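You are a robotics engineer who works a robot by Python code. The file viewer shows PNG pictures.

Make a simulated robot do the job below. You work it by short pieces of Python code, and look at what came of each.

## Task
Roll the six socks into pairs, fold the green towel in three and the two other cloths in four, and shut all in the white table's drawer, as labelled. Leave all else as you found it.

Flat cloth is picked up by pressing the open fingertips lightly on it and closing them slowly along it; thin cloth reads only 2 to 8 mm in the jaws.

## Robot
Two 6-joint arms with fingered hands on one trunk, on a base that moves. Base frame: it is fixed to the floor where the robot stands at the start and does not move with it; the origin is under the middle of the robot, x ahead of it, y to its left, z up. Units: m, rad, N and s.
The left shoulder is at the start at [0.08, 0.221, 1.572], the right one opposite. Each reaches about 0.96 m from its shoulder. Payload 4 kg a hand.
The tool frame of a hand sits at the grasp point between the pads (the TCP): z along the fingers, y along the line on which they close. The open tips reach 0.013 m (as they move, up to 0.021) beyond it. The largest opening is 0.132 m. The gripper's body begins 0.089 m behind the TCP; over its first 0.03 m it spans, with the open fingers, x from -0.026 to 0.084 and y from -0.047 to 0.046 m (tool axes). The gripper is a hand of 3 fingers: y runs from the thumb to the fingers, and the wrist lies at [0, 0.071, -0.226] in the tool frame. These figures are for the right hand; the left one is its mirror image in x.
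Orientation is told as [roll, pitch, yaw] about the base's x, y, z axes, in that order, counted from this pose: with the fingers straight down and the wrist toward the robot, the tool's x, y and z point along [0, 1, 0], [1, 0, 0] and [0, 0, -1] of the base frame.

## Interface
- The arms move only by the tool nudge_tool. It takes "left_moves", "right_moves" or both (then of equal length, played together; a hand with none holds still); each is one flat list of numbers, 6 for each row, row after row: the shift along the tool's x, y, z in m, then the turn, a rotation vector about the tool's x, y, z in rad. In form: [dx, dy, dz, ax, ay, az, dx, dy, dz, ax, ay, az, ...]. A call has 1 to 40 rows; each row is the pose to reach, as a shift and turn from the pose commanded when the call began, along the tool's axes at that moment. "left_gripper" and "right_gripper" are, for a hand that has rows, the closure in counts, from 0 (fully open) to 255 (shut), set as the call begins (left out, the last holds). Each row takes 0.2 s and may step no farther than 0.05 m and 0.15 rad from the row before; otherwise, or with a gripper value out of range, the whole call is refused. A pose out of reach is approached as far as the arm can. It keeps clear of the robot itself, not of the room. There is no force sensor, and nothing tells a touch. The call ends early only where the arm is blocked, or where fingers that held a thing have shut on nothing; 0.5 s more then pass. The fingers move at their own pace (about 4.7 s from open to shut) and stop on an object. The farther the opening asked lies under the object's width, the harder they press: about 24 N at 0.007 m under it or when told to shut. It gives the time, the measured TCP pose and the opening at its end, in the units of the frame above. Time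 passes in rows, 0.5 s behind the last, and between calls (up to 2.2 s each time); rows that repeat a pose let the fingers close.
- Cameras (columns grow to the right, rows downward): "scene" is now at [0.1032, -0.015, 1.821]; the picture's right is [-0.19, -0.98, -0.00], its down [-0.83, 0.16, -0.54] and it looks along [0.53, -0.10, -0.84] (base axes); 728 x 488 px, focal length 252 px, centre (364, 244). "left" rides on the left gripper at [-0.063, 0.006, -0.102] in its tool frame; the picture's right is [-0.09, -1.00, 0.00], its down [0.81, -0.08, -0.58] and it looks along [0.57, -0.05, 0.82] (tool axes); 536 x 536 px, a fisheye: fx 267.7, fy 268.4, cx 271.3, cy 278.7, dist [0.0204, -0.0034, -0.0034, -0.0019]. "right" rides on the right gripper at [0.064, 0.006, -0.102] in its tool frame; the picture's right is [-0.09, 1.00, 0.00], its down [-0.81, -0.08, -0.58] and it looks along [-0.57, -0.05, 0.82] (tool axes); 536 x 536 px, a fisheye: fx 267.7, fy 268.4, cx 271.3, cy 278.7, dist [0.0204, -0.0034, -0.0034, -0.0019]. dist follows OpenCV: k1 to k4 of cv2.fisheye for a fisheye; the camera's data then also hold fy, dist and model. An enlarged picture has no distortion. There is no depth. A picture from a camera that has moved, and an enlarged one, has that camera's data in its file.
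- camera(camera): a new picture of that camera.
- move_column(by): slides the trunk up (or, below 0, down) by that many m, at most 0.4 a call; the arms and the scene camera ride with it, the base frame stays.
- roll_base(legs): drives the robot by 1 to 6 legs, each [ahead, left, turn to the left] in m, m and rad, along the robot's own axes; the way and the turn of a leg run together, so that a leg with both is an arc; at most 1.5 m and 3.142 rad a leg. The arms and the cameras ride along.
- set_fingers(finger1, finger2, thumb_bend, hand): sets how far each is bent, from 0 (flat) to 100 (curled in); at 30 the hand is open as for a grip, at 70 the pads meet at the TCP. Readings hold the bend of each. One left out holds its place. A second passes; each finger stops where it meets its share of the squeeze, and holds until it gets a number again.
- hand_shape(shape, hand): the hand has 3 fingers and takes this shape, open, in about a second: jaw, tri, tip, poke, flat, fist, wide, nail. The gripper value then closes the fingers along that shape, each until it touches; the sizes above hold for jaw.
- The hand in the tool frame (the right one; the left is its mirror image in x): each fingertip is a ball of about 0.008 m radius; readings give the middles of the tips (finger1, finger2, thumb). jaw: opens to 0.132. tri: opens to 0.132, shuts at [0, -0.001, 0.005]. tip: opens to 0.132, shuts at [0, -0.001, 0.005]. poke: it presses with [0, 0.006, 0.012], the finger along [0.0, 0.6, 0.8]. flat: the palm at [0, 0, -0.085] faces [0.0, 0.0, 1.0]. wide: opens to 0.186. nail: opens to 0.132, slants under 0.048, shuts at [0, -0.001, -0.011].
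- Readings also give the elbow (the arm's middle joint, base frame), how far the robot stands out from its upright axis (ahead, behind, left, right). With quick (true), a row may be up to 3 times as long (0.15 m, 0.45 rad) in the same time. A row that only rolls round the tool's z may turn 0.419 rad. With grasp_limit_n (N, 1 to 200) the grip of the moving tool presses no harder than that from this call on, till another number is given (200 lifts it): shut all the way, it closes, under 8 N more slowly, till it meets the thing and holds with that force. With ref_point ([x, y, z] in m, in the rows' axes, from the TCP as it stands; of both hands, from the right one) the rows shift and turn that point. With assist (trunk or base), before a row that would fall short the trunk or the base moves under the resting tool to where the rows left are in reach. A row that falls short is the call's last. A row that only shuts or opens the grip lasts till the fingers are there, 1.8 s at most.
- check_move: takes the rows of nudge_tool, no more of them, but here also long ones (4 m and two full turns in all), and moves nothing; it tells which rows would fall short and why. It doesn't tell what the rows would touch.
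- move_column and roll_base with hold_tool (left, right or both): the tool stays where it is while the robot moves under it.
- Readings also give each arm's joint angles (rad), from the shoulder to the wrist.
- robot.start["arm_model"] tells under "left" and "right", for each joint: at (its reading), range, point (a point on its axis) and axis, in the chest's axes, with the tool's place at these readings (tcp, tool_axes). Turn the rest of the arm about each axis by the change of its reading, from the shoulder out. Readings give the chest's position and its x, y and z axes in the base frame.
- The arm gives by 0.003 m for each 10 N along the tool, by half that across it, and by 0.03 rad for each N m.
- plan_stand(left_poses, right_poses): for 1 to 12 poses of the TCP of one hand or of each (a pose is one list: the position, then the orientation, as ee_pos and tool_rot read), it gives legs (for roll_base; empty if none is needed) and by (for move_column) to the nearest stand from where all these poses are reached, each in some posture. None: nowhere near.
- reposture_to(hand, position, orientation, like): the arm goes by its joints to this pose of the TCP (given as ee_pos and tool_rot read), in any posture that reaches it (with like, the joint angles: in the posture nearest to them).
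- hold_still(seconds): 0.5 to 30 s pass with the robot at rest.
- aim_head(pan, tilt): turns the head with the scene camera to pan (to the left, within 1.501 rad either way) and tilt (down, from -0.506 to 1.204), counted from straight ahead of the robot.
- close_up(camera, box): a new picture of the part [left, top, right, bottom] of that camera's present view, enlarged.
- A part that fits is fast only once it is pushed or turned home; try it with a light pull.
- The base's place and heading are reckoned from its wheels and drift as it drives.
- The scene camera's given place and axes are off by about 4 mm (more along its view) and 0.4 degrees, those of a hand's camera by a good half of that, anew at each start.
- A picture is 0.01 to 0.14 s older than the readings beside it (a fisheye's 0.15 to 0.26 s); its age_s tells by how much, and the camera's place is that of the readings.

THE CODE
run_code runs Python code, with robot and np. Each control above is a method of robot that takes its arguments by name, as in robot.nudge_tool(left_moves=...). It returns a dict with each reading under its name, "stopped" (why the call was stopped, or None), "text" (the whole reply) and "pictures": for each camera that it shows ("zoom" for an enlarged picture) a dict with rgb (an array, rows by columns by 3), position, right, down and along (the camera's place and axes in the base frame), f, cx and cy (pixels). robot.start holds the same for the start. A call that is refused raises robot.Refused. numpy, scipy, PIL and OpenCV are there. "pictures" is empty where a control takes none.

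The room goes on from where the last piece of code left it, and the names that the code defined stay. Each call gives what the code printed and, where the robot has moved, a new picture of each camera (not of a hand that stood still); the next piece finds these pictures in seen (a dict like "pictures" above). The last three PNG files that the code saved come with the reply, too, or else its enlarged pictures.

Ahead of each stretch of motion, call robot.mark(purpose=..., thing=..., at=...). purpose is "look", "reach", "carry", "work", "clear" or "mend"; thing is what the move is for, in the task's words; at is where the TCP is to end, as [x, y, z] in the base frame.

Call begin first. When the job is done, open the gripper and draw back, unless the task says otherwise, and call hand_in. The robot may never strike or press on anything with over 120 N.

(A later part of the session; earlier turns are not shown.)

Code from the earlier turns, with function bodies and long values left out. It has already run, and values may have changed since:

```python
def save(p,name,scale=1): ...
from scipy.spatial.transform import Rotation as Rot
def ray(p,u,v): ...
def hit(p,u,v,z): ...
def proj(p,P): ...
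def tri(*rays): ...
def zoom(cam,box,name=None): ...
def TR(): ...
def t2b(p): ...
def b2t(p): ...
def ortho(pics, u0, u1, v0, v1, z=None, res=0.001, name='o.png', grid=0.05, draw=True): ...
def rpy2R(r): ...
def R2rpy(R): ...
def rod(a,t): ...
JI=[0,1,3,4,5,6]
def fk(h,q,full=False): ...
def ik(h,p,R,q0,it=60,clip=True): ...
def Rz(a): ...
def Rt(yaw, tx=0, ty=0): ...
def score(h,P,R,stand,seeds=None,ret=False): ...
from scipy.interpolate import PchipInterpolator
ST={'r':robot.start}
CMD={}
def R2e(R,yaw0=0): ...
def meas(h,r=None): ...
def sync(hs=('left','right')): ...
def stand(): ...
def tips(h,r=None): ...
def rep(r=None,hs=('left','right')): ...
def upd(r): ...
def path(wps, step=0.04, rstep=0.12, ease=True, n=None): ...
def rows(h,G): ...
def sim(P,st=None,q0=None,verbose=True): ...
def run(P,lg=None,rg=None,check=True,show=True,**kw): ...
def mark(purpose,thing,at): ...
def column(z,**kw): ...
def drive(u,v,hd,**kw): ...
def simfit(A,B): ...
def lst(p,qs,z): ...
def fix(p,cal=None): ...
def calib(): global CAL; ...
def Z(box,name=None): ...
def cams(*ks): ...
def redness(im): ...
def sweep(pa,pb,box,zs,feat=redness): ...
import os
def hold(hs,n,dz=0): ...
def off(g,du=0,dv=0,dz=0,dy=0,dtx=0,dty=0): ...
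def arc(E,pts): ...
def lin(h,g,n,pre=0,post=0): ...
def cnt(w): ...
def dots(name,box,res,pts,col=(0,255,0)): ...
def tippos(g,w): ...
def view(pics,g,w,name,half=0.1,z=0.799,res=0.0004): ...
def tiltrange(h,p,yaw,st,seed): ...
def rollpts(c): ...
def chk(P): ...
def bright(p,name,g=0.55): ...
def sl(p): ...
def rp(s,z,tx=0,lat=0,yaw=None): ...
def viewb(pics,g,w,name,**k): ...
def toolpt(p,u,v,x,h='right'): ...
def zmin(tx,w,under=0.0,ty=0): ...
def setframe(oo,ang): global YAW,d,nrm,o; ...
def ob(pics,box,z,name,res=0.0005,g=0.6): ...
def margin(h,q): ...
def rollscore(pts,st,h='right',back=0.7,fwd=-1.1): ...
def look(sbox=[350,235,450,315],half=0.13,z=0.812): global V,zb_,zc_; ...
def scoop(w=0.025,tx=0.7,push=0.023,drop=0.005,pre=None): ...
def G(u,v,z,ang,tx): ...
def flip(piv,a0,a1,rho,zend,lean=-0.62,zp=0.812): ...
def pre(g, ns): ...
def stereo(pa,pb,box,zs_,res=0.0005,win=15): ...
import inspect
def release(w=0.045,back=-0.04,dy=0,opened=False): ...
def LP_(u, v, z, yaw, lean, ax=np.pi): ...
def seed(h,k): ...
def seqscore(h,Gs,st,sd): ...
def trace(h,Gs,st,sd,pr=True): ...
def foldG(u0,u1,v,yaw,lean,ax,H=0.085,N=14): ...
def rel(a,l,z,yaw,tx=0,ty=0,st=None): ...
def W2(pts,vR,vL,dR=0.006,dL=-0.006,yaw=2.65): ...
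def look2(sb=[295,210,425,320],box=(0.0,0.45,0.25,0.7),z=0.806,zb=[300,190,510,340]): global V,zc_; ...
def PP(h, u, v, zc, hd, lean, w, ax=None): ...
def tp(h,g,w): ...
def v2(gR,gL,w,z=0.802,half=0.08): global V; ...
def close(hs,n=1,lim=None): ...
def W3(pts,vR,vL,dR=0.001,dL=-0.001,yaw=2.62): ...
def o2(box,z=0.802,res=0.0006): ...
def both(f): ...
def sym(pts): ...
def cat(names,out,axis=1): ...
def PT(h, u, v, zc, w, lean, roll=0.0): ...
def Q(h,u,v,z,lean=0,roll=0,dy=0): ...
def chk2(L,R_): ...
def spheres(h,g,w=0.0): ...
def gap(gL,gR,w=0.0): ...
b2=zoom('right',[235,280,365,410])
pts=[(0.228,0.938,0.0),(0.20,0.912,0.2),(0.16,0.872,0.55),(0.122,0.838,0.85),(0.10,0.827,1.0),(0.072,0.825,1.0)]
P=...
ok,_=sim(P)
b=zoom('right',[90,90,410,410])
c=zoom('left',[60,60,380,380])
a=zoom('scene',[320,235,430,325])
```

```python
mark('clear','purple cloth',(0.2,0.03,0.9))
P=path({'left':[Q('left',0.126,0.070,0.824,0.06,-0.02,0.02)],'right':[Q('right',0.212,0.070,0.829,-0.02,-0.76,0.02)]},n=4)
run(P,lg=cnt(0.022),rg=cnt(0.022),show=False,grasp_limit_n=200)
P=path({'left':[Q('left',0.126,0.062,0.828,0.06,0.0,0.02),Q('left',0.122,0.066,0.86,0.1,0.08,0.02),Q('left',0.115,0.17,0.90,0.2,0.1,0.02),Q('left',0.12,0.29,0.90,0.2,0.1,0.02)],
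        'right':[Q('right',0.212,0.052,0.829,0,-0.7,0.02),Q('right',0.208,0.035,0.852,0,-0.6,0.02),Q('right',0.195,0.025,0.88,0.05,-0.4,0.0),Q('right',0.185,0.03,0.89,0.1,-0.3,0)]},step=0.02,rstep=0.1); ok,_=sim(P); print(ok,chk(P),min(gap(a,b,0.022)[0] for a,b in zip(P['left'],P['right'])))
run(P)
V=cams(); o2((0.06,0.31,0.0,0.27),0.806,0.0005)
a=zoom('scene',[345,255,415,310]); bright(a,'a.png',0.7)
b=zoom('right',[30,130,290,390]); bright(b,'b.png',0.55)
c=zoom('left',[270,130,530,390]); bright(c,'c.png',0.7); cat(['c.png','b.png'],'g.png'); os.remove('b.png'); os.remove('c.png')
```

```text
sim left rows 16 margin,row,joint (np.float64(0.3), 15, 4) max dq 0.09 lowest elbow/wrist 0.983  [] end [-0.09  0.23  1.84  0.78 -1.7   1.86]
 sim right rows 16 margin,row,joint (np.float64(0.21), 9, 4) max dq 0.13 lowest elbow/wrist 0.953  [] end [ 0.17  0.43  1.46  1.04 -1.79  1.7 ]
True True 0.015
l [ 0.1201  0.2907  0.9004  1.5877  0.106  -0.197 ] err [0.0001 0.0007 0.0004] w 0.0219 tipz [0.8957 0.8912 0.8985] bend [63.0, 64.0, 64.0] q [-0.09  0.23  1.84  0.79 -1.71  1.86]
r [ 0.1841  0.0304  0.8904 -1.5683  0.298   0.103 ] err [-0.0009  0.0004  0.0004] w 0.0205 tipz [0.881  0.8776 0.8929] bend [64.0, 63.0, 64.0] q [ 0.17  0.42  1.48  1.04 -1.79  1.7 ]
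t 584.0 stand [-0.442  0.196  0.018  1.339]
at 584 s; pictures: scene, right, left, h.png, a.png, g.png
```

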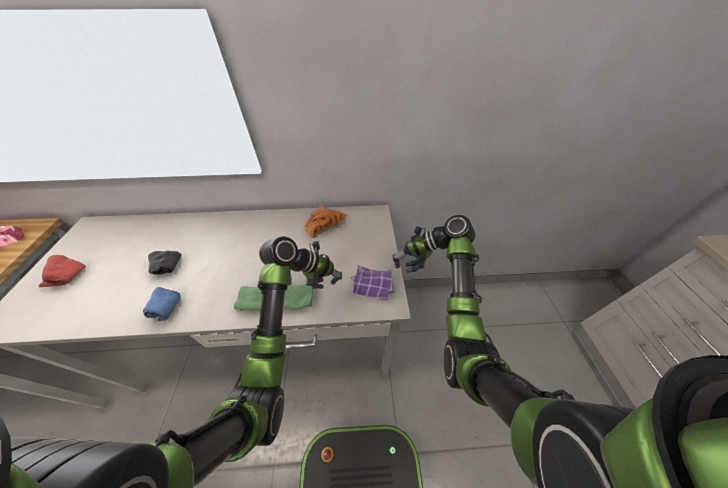

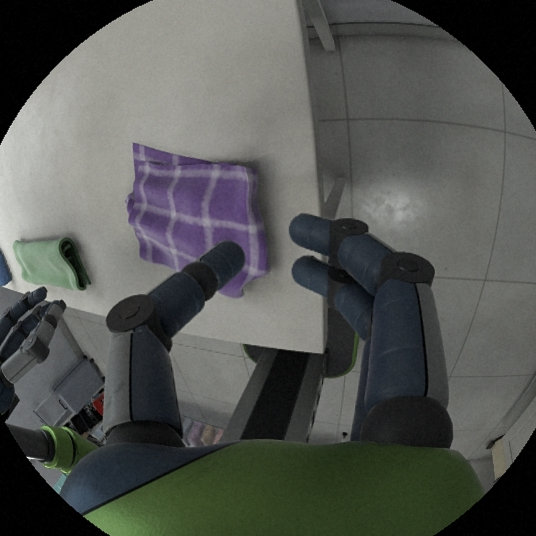

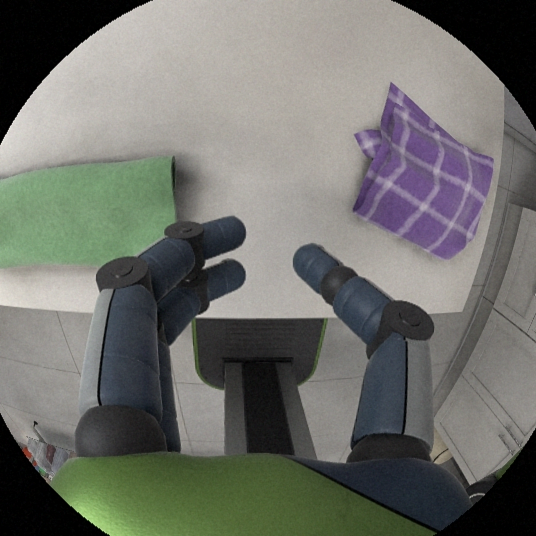

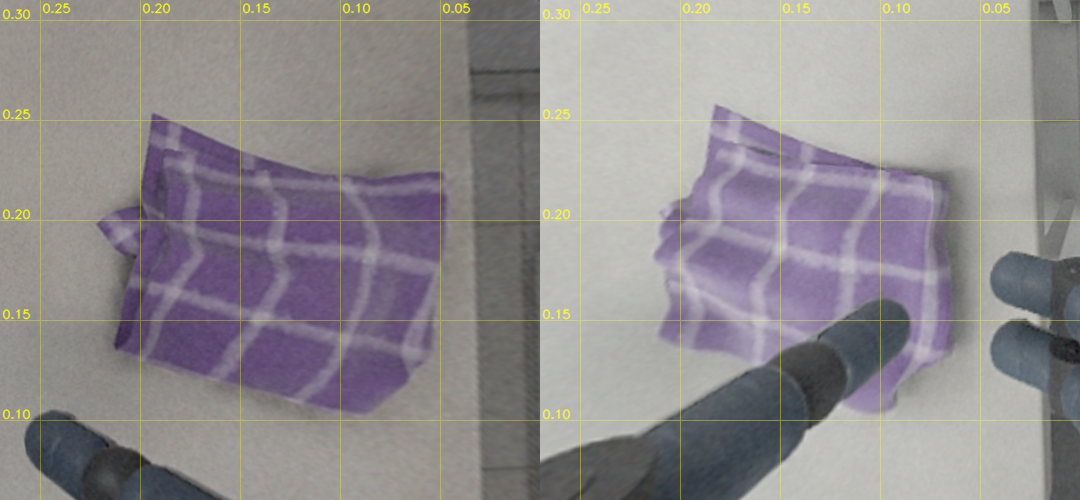

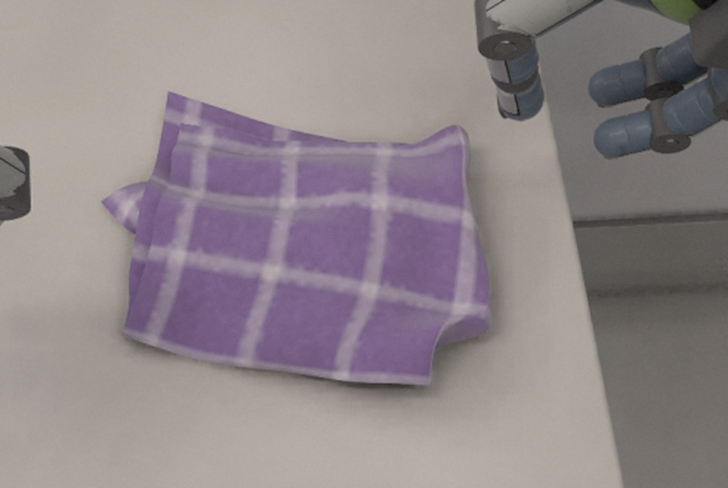

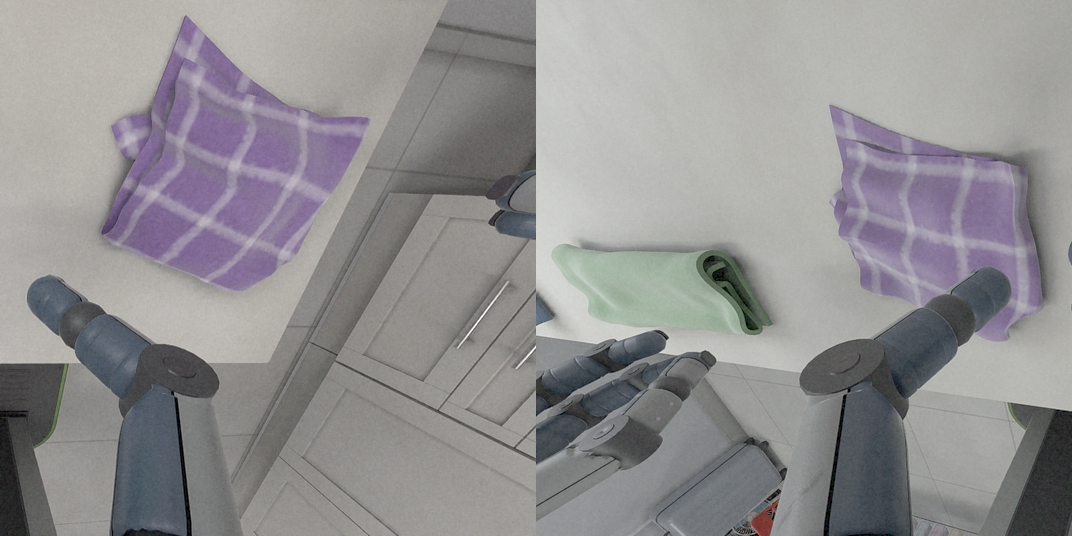

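```python
gR=np.array([0.144,0.190,0.8146,-1.82,-0.02,0])
LW=Q('left',0.14,0.45,0.92,0.2,0.1,0.3)
P=path({'right':[off(gR,0.02,-0.07,0.06,dtx=0.1),off(gR,dz=0.028)],'left':[0.3*CMD['left']+0.7*LW,LW]},step=0.025); ok,_=sim(P); print(ok,chk(P),min(gap(a,b,0.022)[0] for a,b in zip(P['left'],P['right'])))
mark('mend','purple cloth: open the bad fold',gR)
run(P,rg=cnt(0.023))
V=cams(); viewb(V['right'],gR,0.023,'r.png',z=0.803,half=0.1,res=0.00035)
b=zoom('right',[130,60,410,340]); bright(b,'b.png',0.55)
c=zoom('left',[330,130,500,300]); bright(c,'c.png',0.7); cat(['c.png','b.png'],'g.png'); os.remove('b.png'); os.remove('c.png')
```

```text
sim right rows 9 margin,row,joint (np.float64(0.25), 0, 4) max dq 0.09 lowest elbow/wrist 1.005  [] end [-0.28  0.37  1.5   0.57 -1.49  2.19]
 sim left rows 9 margin,row,joint (np.float64(0.23), 8, 4) max dq 0.05 lowest elbow/wrist 0.983  [] end [ 0.25  0.29  1.81  0.87 -1.77  1.88]
True True 0.153
r [ 0.1443  0.1895  0.842  -1.8213 -0.017   0.003 ] err [ 0.0003 -0.0005 -0.0006] w 0.0222 tipz [0.8381 0.8363 0.8368] bend [63.0, 63.0, 63.0] q [-0.28  0.36  1.52  0.56 -1.49  2.19]
l [ 0.1396  0.451   0.92    1.8667  0.154  -0.164 ] err [-0.0004  0.001   0.    ] w 0.0219 tipz [0.914  0.9103 0.919 ] bend [63.0, 64.0, 64.0] q [ 0.26  0.28  1.82  0.87 -1.78  1.88]
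t 587.2 stand [-0.442  0.196  0.018  1.339]
at 587 s; pictures: scene, right, left, r.png, g.png
```

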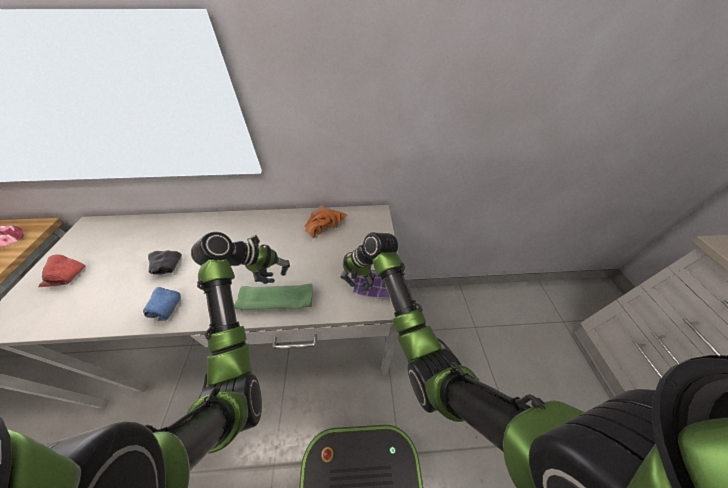

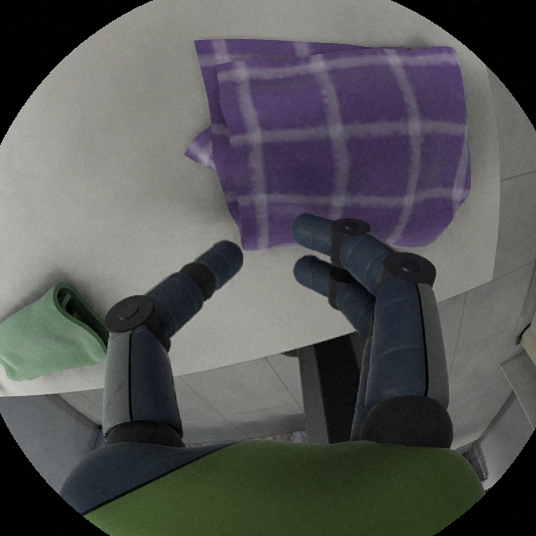

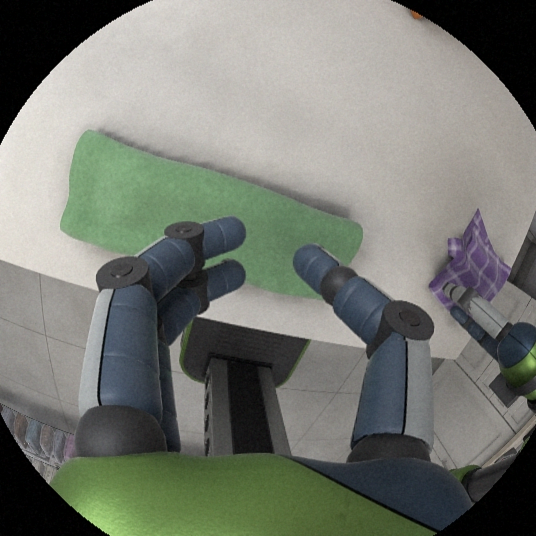

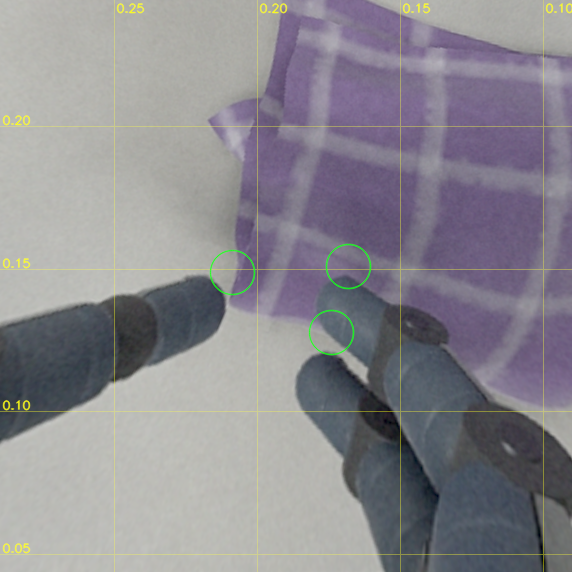

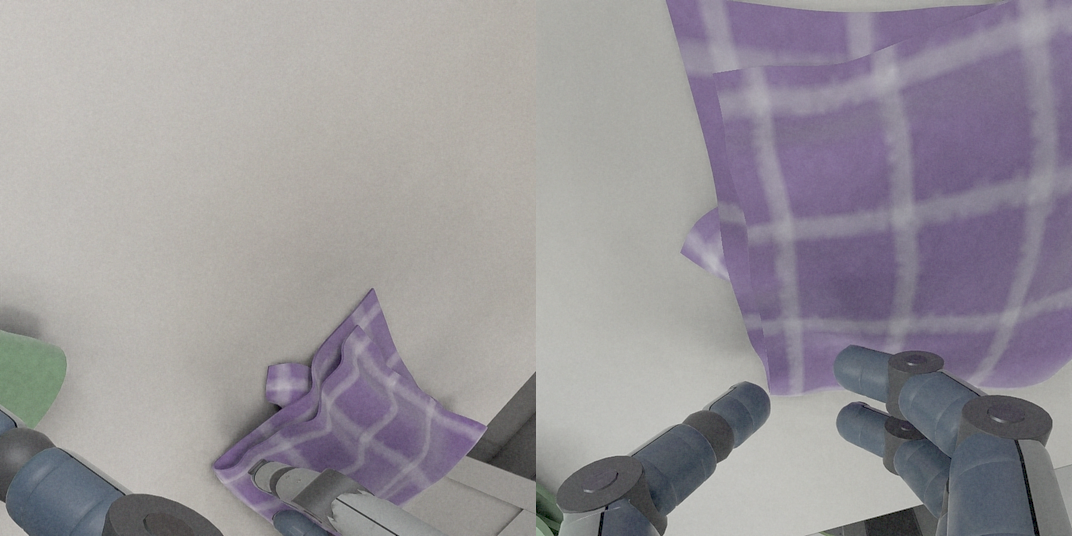

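```python
gR=np.array([0.1475,0.186,0.8144,-1.82,-0.02,0])
run(path({'right':[off(gR,dz=0.006),gR]},step=0.009))
if close(['right'],lim=7):
    run(path({'right':[off(gR,0,0,0.015),off(gR,0.002,-0.004,0.05,dtx=0.1)]},step=0.015),grasp_limit_n=12)
b=zoom('right',[130,60,410,340]); bright(b,'b.png',0.55)
c=zoom('left',[390,170,530,340]); bright(c,'c.png',0.6); cat(['c.png','b.png'],'g.png'); os.remove('b.png'); os.remove('c.png')
a=zoom('scene',[330,250,415,315]); bright(a,'a.png',0.7)
```

```text
r [ 0.148   0.1856  0.816  -1.8213 -0.017   0.003 ] err [ 0.0005 -0.0004  0.0016] w 0.0224 tipz [0.8121 0.8103 0.8107] bend [63.0, 63.0, 63.0] q [-0.27  0.36  1.45  0.57 -1.43  2.14]
t 588.5 stand [-0.442  0.196  0.018  1.339]
r [ 0.1483  0.1862  0.8158 -1.8213 -0.017   0.005 ] err [0.0008 0.0002 0.0014] w 0.0 tipz [0.8104 0.811  0.8113] bend [71.0, 71.0, 70.0] q [-0.27  0.36  1.44  0.57 -1.43  2.14]
t 590.6 stand [-0.442  0.196  0.018  1.339]
r [ 0.1495  0.1816  0.8645 -1.8213  0.08   -0.    ] err [-0.     -0.0004  0.0001] w 0.0 tipz [0.8588 0.8595 0.8606] bend [71.0, 71.0, 70.0] q [-0.23  0.35  1.58  0.67 -1.51  2.17]
t 592.2 stand [-0.442  0.196  0.018  1.339]
at 592 s; pictures: scene, right, g.png, a.png
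```

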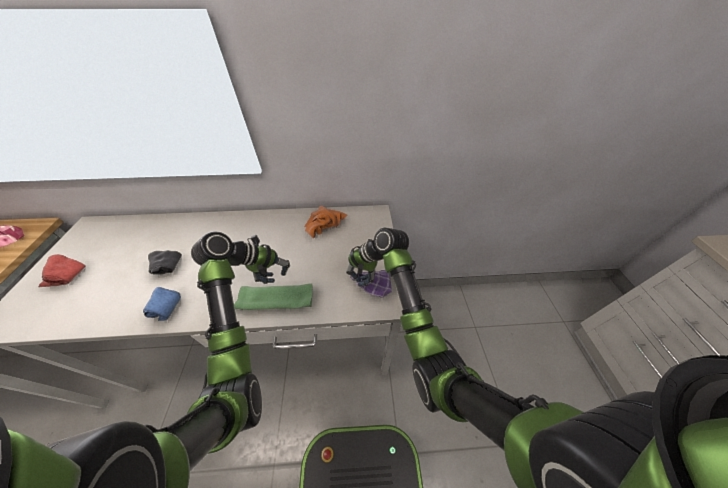

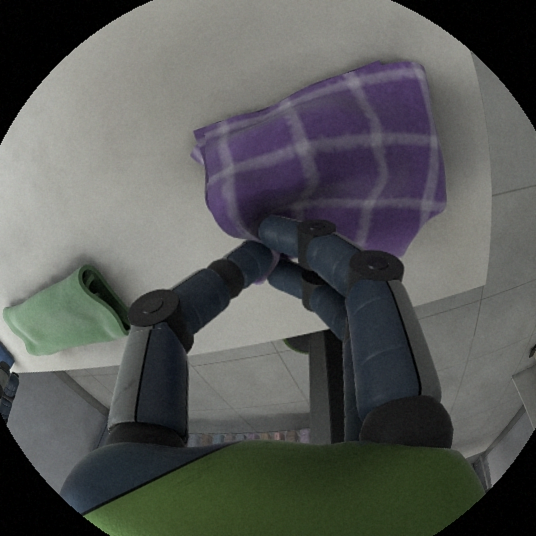

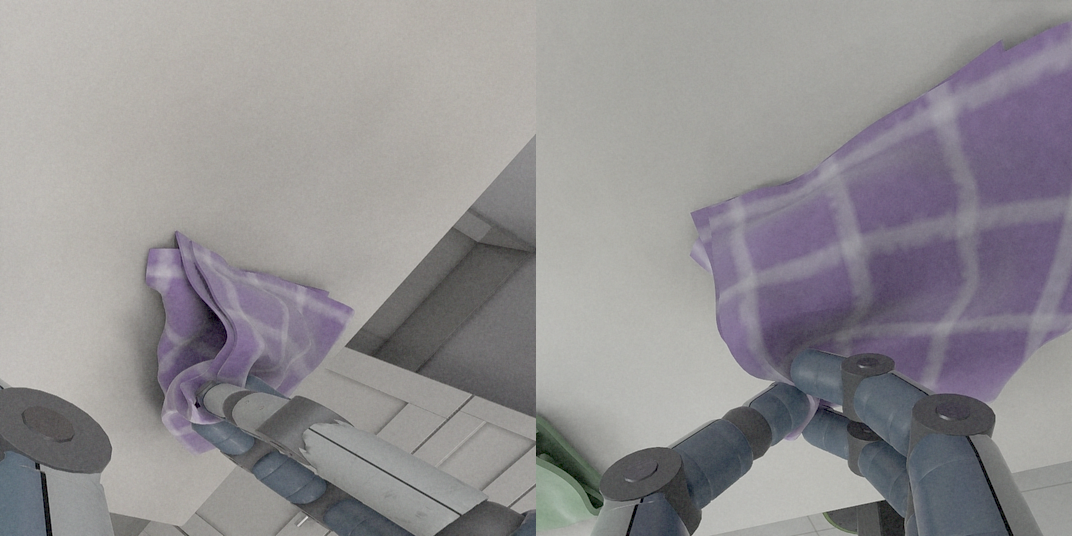

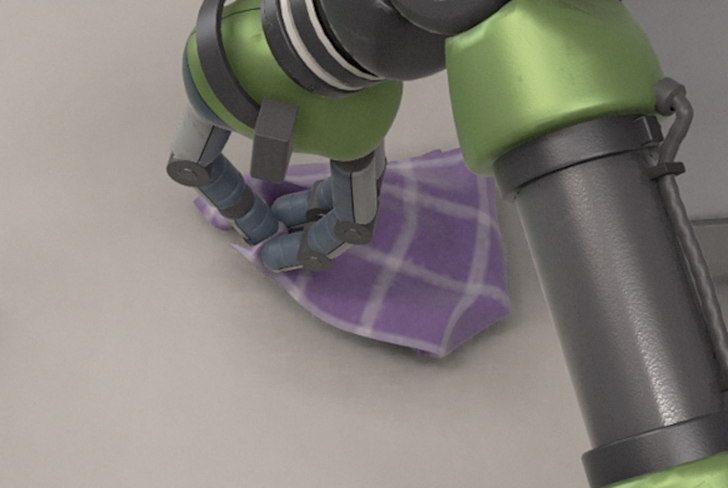

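```python
g=CMD['right'].copy()
P=path({'right':[off(g,0,0.025,-0.014,dtx=-0.08),off(g,0.0,0.125,-0.02,dtx=-0.1),off(g,-0.002,0.125,0.0,dtx=-0.05),off(g,-0.012,0.085,0.045,dtx=0.1),off(g,-0.022,0.02,0.062,dtx=0.3)]},step=0.016); ok,_=sim(P); print(ok,chk(P),min(gap(CMD['left'],b,0.022)[0] for b in P['right']))
run(P)
V=cams(); o2((0.03,0.31,0.08,0.4),0.805,0.0006)
c=zoom('left',[290,130,500,340]); bright(c,'c.png',0.7)
a=zoom('scene',[295,245,395,320]); bright(a,'a.png',0.7)
```

```text
sim right rows 19 margin,row,joint (np.float64(0.51), 0, 4) max dq 0.07 lowest elbow/wrist 0.988  [] end [-0.16  0.27  1.78  0.94 -1.46  2.19]
True True 0.038
r [ 0.1271  0.2021  0.9266 -1.8233  0.386   0.003 ] err [-0.0004  0.0001  0.0002] w 0.0 tipz [0.9199 0.9202 0.9248] bend [71.0, 71.0, 70.0] q [-0.16  0.26  1.79  0.94 -1.45  2.19]
t 596.4 stand [-0.442  0.196  0.018  1.339]
at 597 s; pictures: scene, right, h.png, c.png, a.png
```

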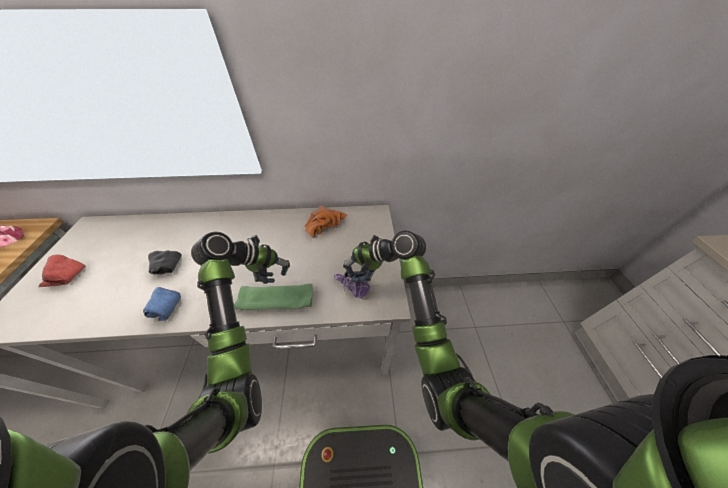

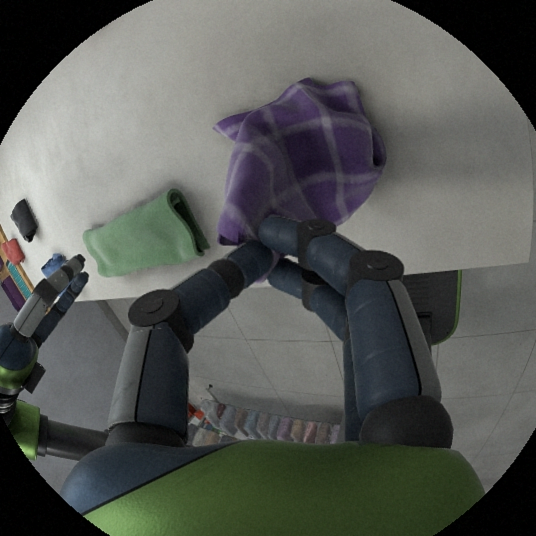

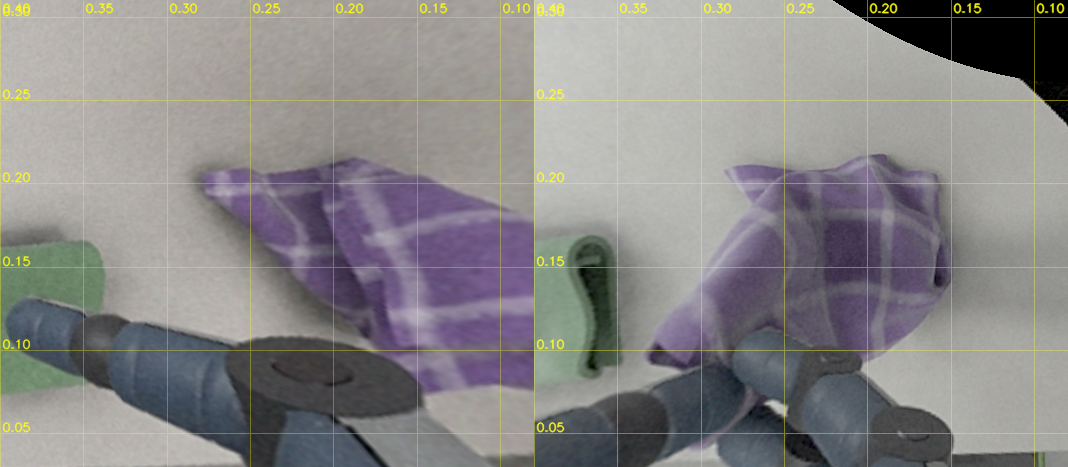

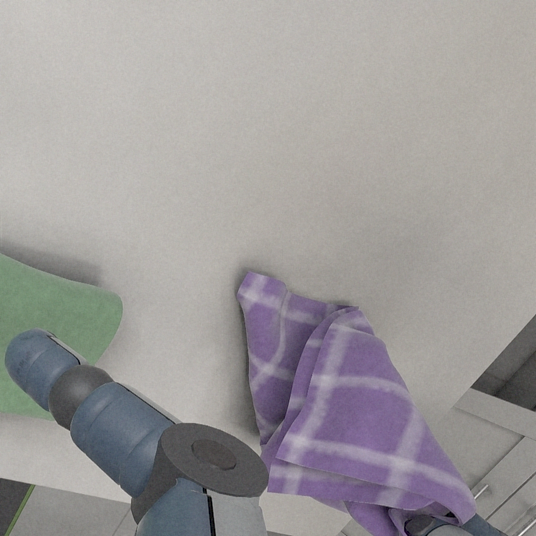

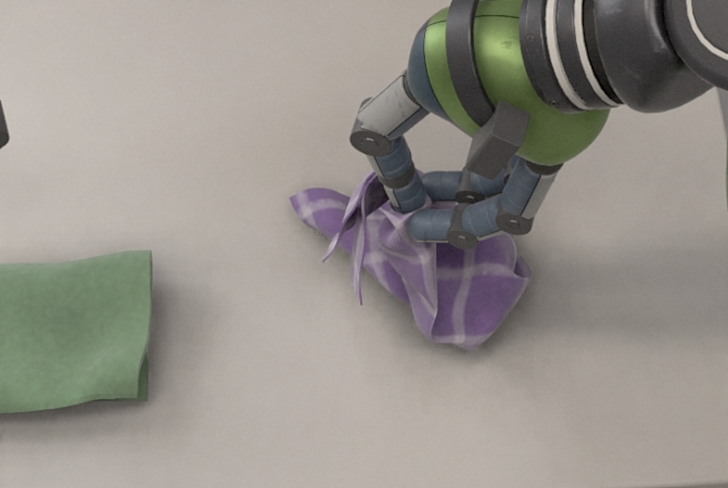

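```python
st=stand()
RH=np.array([0.17,0.17,1.135,-1.9,0.75,0]); LH=np.array([0.12,0.36,0.90,1.9,0.75,0])
P=path({'right':[np.array([0.145,0.19,1.03,-1.85,0.55,0]),RH],'left':[0.5*CMD['left']+0.5*LH,LH]},step=0.025); ok,_=sim(P); print(ok,chk(P),min(gap(a,b,0.03)[0] for a,b in zip(P['left'],P['right'])))
mark('mend','purple cloth: let it hang',RH)
run(P,lg=cnt(0.04))
a=zoom('scene',[305,195,425,315]); bright(a,'a.png',0.6)
```

```text
sim right rows 10 margin,row,joint (np.float64(0.51), 4, 4) max dq 0.03 lowest elbow/wrist 0.990  [] end [ 0.02  0.48  1.93  1.24 -1.45  2.45]
 sim left rows 10 margin,row,joint (np.float64(0.25), 0, 4) max dq 0.07 lowest elbow/wrist 0.976  [] end [ 0.3   0.17  1.63  1.45 -1.59  1.8 ]
True True 0.148
r [ 0.1693  0.1698  1.1352 -1.9003  0.756  -0.002 ] err [-0.0007 -0.0002  0.0002] w 0.0 tipz [1.128  1.128  1.1362] bend [71.0, 71.0, 70.0] q [ 0.02  0.47  1.95  1.24 -1.44  2.45]
l [0.1195 0.3599 0.8996 1.9017 0.747  0.004 ] err [-0.0005 -0.0001 -0.0004] w 0.0407 tipz [0.8764 0.8774 0.9163] bend [58.0, 58.0, 58.0] q [ 0.3   0.17  1.64  1.45 -1.59  1.81]
t 599.8 stand [-0.442  0.196  0.018  1.339]
at 600 s; pictures: scene, right, left, a.png
```

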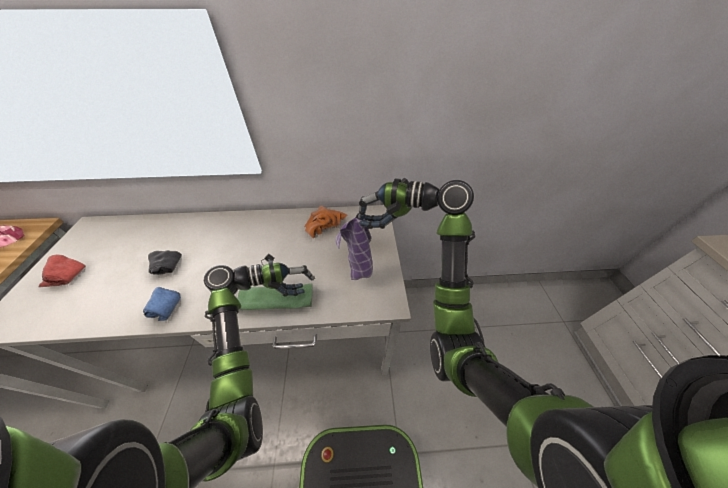

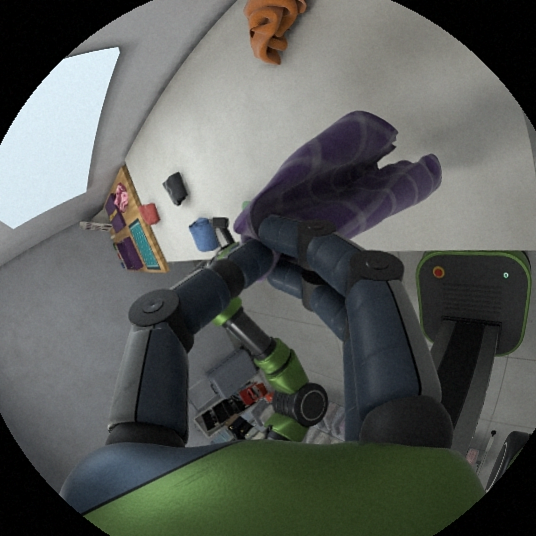

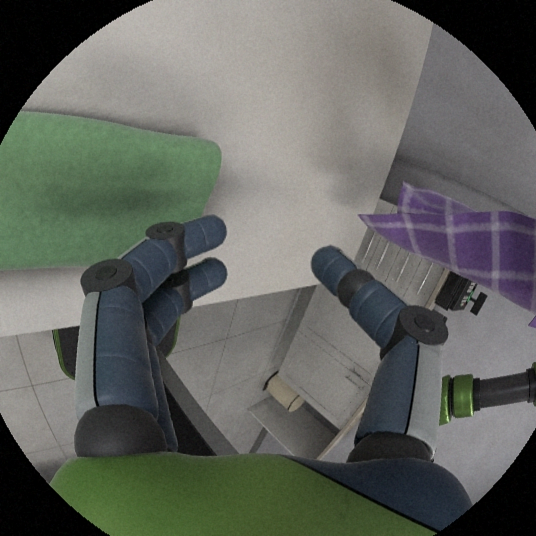

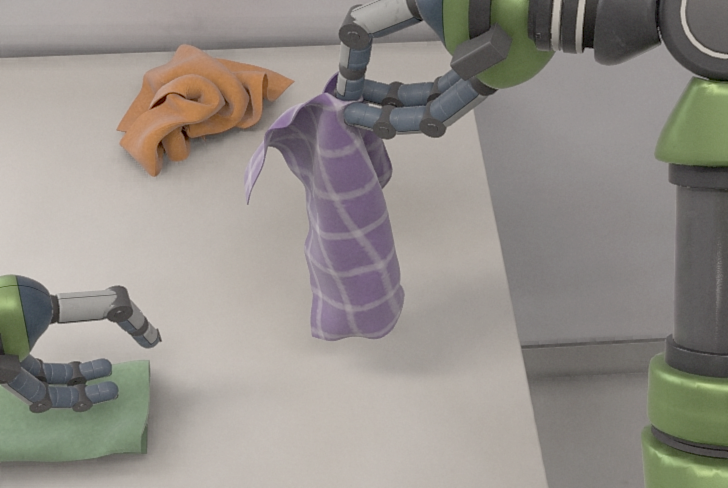

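```python
za=Z([325,208,395,288]); bright(za,'a.png',0.55)
zb=zoom('right',[220,90,460,330]); bright(zb,'b.png',0.4)
zc=zoom('left',[345,150,536,341]); bright(zc,'c.png',0.65)
print(za['rgb'].shape,zb['rgb'].shape,zc['rgb'].shape); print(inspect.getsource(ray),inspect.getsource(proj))
```

```text
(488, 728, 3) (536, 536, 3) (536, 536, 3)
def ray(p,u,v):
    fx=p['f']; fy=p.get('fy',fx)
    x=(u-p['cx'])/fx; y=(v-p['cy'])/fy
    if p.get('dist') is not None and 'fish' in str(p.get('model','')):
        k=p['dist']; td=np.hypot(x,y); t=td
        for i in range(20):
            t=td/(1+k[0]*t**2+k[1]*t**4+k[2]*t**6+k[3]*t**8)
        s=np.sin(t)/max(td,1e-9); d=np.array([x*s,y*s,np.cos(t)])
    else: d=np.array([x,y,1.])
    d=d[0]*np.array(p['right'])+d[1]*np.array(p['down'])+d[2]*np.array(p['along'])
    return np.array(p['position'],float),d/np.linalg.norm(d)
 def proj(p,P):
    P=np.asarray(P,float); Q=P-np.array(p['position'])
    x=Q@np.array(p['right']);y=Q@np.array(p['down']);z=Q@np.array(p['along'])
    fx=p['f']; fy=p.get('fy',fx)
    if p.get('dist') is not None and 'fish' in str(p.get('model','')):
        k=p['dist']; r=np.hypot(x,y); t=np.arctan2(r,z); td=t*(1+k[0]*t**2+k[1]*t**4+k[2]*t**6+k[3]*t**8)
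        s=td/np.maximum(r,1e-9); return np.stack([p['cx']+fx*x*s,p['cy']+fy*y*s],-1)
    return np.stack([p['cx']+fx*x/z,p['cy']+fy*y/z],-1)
at 603 s; pictures: a.png, b.png, c.png
```

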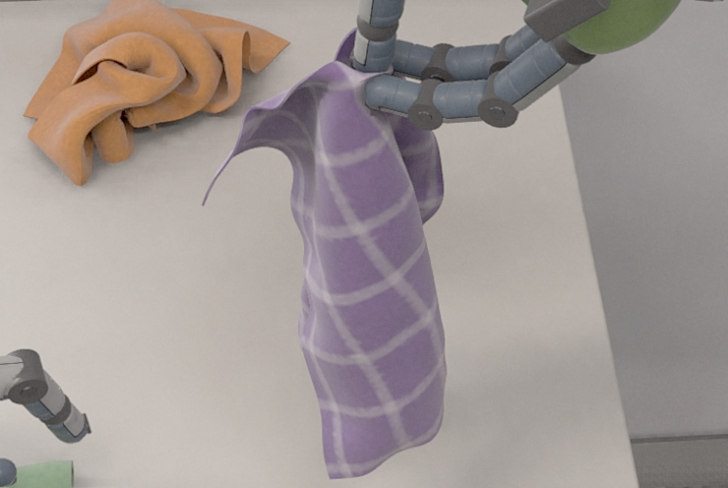

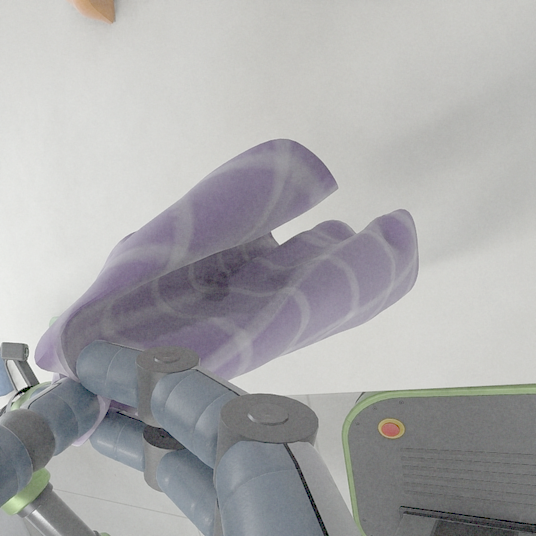

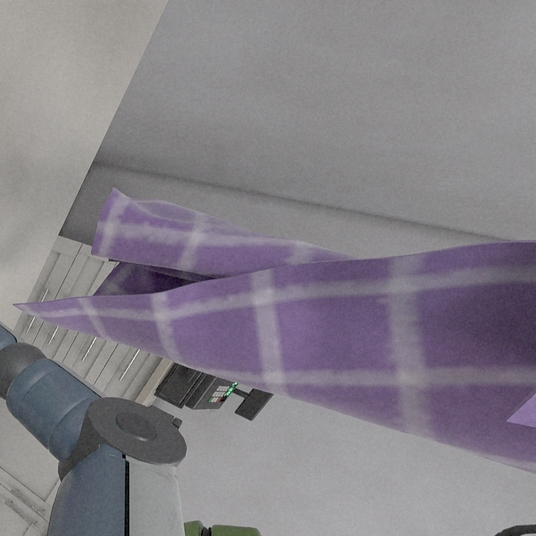

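```python
def T3(*obs):
    X,e=tri(*[ray(p,x,y) for p,x,y in obs]); return b2t(X).round(4),np.round(e,4)
print('D1',T3((za,330,478),(zc,14,305)))
print('C1',T3((za,204,205),(zc,508,421)))
print('edge@line2',T3((za,322,408),(zc,85,297)),'line3',T3((za,303,345),(zc,160,293)))
print('cross2 bottom',T3((za,408,447),(zc,60,322)))
```

```text
D1 (array([0.1211, 0.2016, 0.8634]), array([0.0022, 0.0022]))
C1 (array([0.161 , 0.2578, 1.0393]), array([0.0033, 0.0033]))
edge@line2 (array([0.1423, 0.205 , 0.9027]), array([0.0033, 0.0033])) line3 (array([0.1586, 0.2145, 0.9375]), array([0.0028, 0.0028]))
cross2 bottom (array([0.1214, 0.1598, 0.8862]), array([0.0013, 0.0013]))
at 603 s; pictures: none, as the robot has not moved
```

```python
def Rzy(z,y):
    z=np.array(z,float); z/=np.linalg.norm(z); y=np.array(y,float); y-=z*(y@z); y/=np.linalg.norm(y); return np.array([np.cross(y,z),y,z]).T
from scipy.spatial.transform import Slerp
def pathR(wps,step=0.03,rstep=0.12,n=None):
    # wps: {hand:[(pos,R),...]}; smooth path by rotation vectors; returns 6-vectors
    hs=list(wps); M=len(wps[hs[0]])
    Ps={h:np.array([CMD[h][:3]]+[np.array(w[0],float) for w in wps[h]]) for h in hs}
    Rs={h:Rot.from_matrix([Rt(*CMD[h][3:])]+[w[1] for w in wps[h]]) for h in hs}
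    c=np.max([np.maximum(np.linalg.norm(np.diff(Ps[h],axis=0),axis=1)/step,(Rs[h][:-1].inv()*Rs[h][1:]).magnitude()/rstep) for h in hs],axis=0); c=np.maximum(c,1e-3); s=np.r_[0,np.cumsum(c)]
    N=n or int(np.ceil(s[-1]*1.1+1)); w=np.ones(N); 
    if N>2: w[0]=0.6; w[-1]=0.4
    ss=np.minimum(np.cumsum(w)/w.sum()*s[-1],s[-1]); out={}
    for h in hs:
        p=PchipInterpolator(s,Ps[h])(ss); R=Slerp(s,Rs[h])(ss).as_matrix(); y0=CMD[h][3]; Gs=[]
        for a,b in zip(p,R):
            e=R2e(b,y0); y0=e[0]; assert np.abs(Rt(*e)-b).max()<1e-6; Gs.append(np.r_[a,e])
        out[h]=np.array(Gs)
    return out
def PR_(g): return (np.array(g[:3]),Rt(*g[3:]))
def low(h,Gs,w=0.03): return round(min(float((spheres(h,g,w)[0][:,2]-spheres(h,g,w)[1]).min()) for g in Gs),3)
RL=Rzy([-0.15,-0.97,-0.15],[-0.96,0.15,0.22])
pre=np.array([0.128,0.188,0.971])-0.065*RL[:,2]
RH2=off(CMD['right'],0,0,0.09)
P=pathR({'left':[(pre,RL)],'right':[PR_(RH2)]},step=0.02); ok,_=sim(P); print(ok,chk(P),low('left',P['left']),min(gap(a,b,0.03)[0] for a,b in zip(P['left'],P['right'])))
mark('mend','purple cloth: take a corner',pre)
run(P,lg=cnt(0.034))
za=Z([315,180,395,275]); bright(za,'a.png',0.55)
zc=zoom('left',[150,130,400,380]); bright(zc,'c.png',0.65)
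```

```text
sim left rows 17 margin,row,joint (np.float64(0.0), 11, 5) max dq 0.11 lowest elbow/wrist 0.977 BAD [(11, np.float64(0.021)), (12, np.float64(0.055)), (13, np.float64(0.09)), (14, np.float64(0.125))] end [ 0.12  0.3   1.51  1.21 -1.25  3.  ]
 sim right rows 17 margin,row,joint (np.float64(0.36), 16, 5) max dq 0.01 lowest elbow/wrist 1.025  [] end [ 0.02  0.65  1.96  1.23 -1.51  2.65]
left hand would fall short: row 12, 13, 14, 15, 16, 17 (row 12: joint 6 at its end (1 is at the shoulder); short by 0.005 m and 0.052 rad; another posture of the arm reaches the last pose; with assist the robot looks for a place from which the rows are in reach)
left fingertips at the last pose, as now bent (base frame): [[0.768, -0.501, 0.974], [0.771, -0.507, 0.998], [0.822, -0.523, 0.974]]
right fingertips at the last pose, as now bent (base frame): [[0.816, -0.604, 1.218], [0.796, -0.591, 1.
False False 0.875 0.213
 sim left rows 17 margin,row,joint (np.float64(0.0), 11, 5) max dq 0.11 lowest elbow/wrist 0.977 BAD [(11, np.float64(0.021)), (12, np.float64(0.055)), (13, np.float64(0.09)), (14, np.float64(0.125))] end [ 0.12  0.3   1.51  1.21 -1.25  3.  ]
 sim right rows 17 margin,row,joint (np.float64(0.36), 16, 5) max dq 0.01 lowest elbow/wrist 1.025  [] end [ 0.02  0.65  1.96  1.23 -1.51  2.65]
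Traceback (most recent call last):
  File "code178", line 26, in <module>
    run(P,lg=cnt(0.034))
    ~~~^^^^^^^^^^^^^^^^^
  File "code14", line 62, in run
    if not ok: sim(P); raise RuntimeError('path not reachable')
                       ^^^^^^^^^^^^^^^^^^^^^^^^^^^^^^^^^^^^^^^^
RuntimeError: path not reachable
at 604 s; pictures: scene
```

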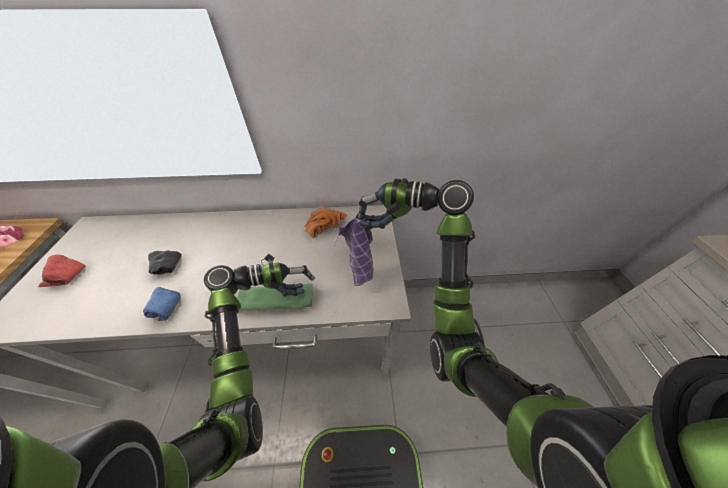

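```python
za=Z([325,208,395,298]); bright(za,'a.png',0.55)
zb=zoom('right',[220,90,460,330]); bright(zb,'b.png',0.4)
zc=zoom('left',[325,140,536,351]); bright(zc,'c.png',0.65)
```

```text
at 604 s; pictures: a.png, b.png, c.png
```

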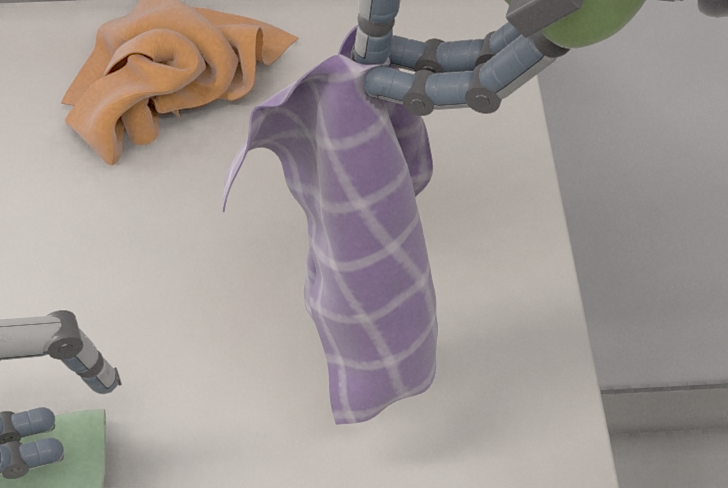

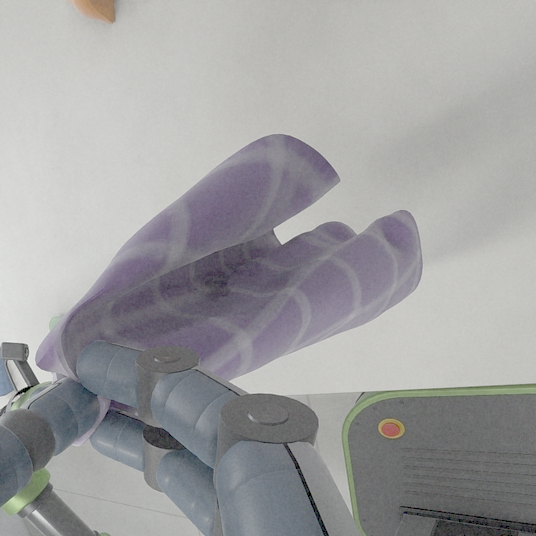

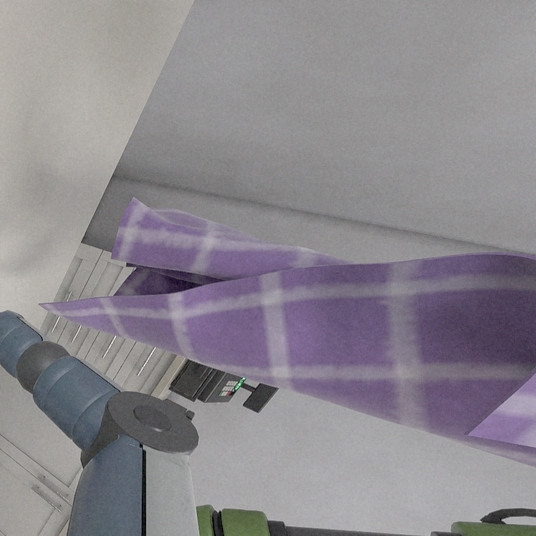

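```python
D1,e=T3((za,336,423),(zc,39,303)); E2,_=T3((za,329,360),(zc,102,297)); E1,_=T3((za,401,394),(zc,80,318)); print(D1,e,E2,E1)
def U(x): x=np.array(x,float); return x/np.linalg.norm(x)
nn=U(np.cross(E1-D1,E2-D1)); print(nn)
st=stand(); qL=np.array(ST['r']['left_joint angles'])[JI]
res=[]
for cy in(-0.5,0,0.5):
  N=Rz(cy)@nn
  for hd in np.arange(-2.2,-0.5,0.25):
    for el in(-0.6,-0.3,0,0.2):
      z=np.array([np.cos(hd)*np.cos(el),np.sin(hd)*np.cos(el),np.sin(el)])
      for tw in(-0.7,-0.5,-0.25,0,0.25,0.5,0.7):
        R=Rzy(z,N); R=R@rod(np.array([0,0,1.]),tw)
        al=R[:,1]@N
        if al<0.72: continue
        m,q=score('left',(0.128,0.19,0.97),R,st,[qL],ret=True)
        if m>0.08: res.append((round(al,2),round(float(z@(Rz(cy)@U(E1-D1))),2),cy,round(hd,2),el,tw,round(m,2),q.round(2)))
res.sort(key=lambda r:-(r[0]+0.6*r[1]))
for r in res[:14]: print(r)
```

```text
[0.1234 0.2004 0.8611] [0.0018 0.0018] [0.144  0.2038 0.9007] [0.1245 0.1611 0.8838]
[-0.8719  0.2264  0.4341]
(np.float64(0.88), 0.94, 0.5, np.float64(-1.2), 0.2, 0.5, np.float64(0.21), array([-0.16, -0.07,  1.63,  2.06, -0.39,  2.79]))
(np.float64(0.9), 0.9, 0.5, np.float64(-0.7), 0.2, 0, np.float64(0.11), array([-0.43, -0.19,  1.88,  2.46,  0.43,  2.89]))
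(np.float64(0.76), 0.94, -0.5, np.float64(-2.2), 0.2, 0.7, np.float64(0.18), array([-0.04,  0.69,  0.48,  1.89, -1.59,  2.69]))
(np.float64(0.76), 0.94, 0, np.float64(-1.7), 0.2, 0.7, np.float64(0.22), array([-0.03,  0.22,  1.24,  1.99, -1.05,  2.78]))
(np.float64(0.76), 0.94, 0.5, np.float64(-1.2), 0.2, 0.7, np.float64(0.38), array([-0.16, -0.05,  1.58,  2.39, -0.49,  2.32]))
(np.float64(0.82), 0.82, 0.5, np.float64(-0.7), 0, 0.25, np.float64(0.24), array([-0.47, -0.19,  1.94,  2.27,  0.56,  2.66]))
(np.float64(0.74), 0.94, -0.5, np.float64(-1.95), 0.2, 0.7, np.float64(0.12), array([-0.02,  0.41,  0.99,  1.9 , -1.3 ,  2.88]))
(np.float64(0.74), 0.94, 0, np.float64(-1.45), 0.2, 0.7, np.float64(0.23), array([-0.07,  0.06,  1.46,  2.02, -0.74,  2.77]))
(np.float64(0.75), 0.88, 0, np.float64(-1.95), 0.2, 0.7, np.float64(0.25), array([-0.02,  0.42,  0.95,  1.97, -1.33,  2.75]))
(np.float64(0.75), 0.88, 0.5, np.float64(-1.45), 0.2, 0.7, np.float64(0.41), array([-0.07,  0.07,  1.43,  2.13, -0.78,  2.59]))
(np.float64(0.76), 0.86, -0.5, np.float64(-2.2), 0, 0.7, np.float64(0.25), array([-0.03,  0.61,  0.77,  1.74, -1.54,  2.75]))
(np.float64(0.76), 0.86, 0, np.float64(-1.7), 0, 0.7, np.float64(0.11), array([-0.01,  0.21,  1.39,  1.74, -1.03,  2.89]))
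(np.float64(0.76), 0.86, 0.5, np.float64(-1.2), 0, 0.7, np.float64(0.22), array([-0.14, -0.08,  1.73,  1.79, -0.4 ,  2.78]))
(np.float64(0.8), 0.77, 0, np.float64(-2.2), 0.2, 0.5, np.float64(0.14), array([-0.03,  0.65,  0.59,  1.8 , -1.54,  2.86]))
at 604 s; pictures: none, as the robot has not moved
```

```python
cy=0.25; c0=CMD['right'][:3].copy(); up=np.array([0,0,0.11])
def mv(p): return c0+Rz(cy)@(np.array(p)-c0)+up
N=Rz(cy)@nn; z=np.array([np.cos(-1.42)*np.cos(0.12),np.sin(-1.42)*np.cos(0.12),np.sin(0.12)]); RL=Rzy(z,N)@rod(np.array([0,0,1.]),0.64)
gp=mv(D1+0.014*U(E1-D1)+0.014*U(E2-D1)); pre=gp-0.065*RL[:,2]; print(gp,RL.round(2))
P=pathR({'left':[(pre,RL)],'right':[(c0+up,Rz(cy)@Rt(*CMD['right'][3:]))]},step=0.02); ok,_=sim(P); print(ok,chk(P),low('left',P['left']),min(gap(a,b,0.03)[0] for a,b in zip(P['left'],P['right'])))
mark('mend','purple cloth: take a corner',pre)
run(P,lg=cnt(0.04))
za=Z([315,170,400,270]); bright(za,'a.png',0.55)
zc=zoom('left',[140,150,400,410]); bright(zc,'c.png',0.65)
```

```text
[0.1266 0.1789 0.9905] [[-0.19 -0.97  0.15]
 [ 0.09 -0.17 -0.98]
 [ 0.98 -0.17  0.12]]
 sim left rows 16 margin,row,joint (np.float64(0.04), 15, 5) max dq 0.08 lowest elbow/wrist 0.945  [] end [ 0.07  0.01  1.62  1.8  -0.82  2.96]
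 sim right rows 16 margin,row,joint (np.float64(0.37), 15, 4) max dq 0.02 lowest elbow/wrist 1.027  [] end [ 0.04  0.78  1.77  1.45 -1.64  2.55]
True True 0.875 0.222
l [0.1167 0.2421 0.9827 3.3137 0.171  1.695 ] err [-0.0003 -0.0006 -0.    ] w 0.0407 tipz [0.9672 0.9909 0.9886] bend [58.0, 58.0, 58.0] q [ 0.08 -0.    1.62  1.8  -0.82  2.96]
r [ 0.1691  0.1696  1.245  -1.6453  0.749   0.003 ] err [-0.0009 -0.0004  0.    ] w 0.0 tipz [1.2379 1.2377 1.2459] bend [71.0, 71.0, 70.0] q [ 0.04  0.78  1.79  1.45 -1.64  2.56]
t 608.4 stand [-0.442  0.196  0.018  1.339]
at 609 s; pictures: scene, right, left, a.png, c.png
```

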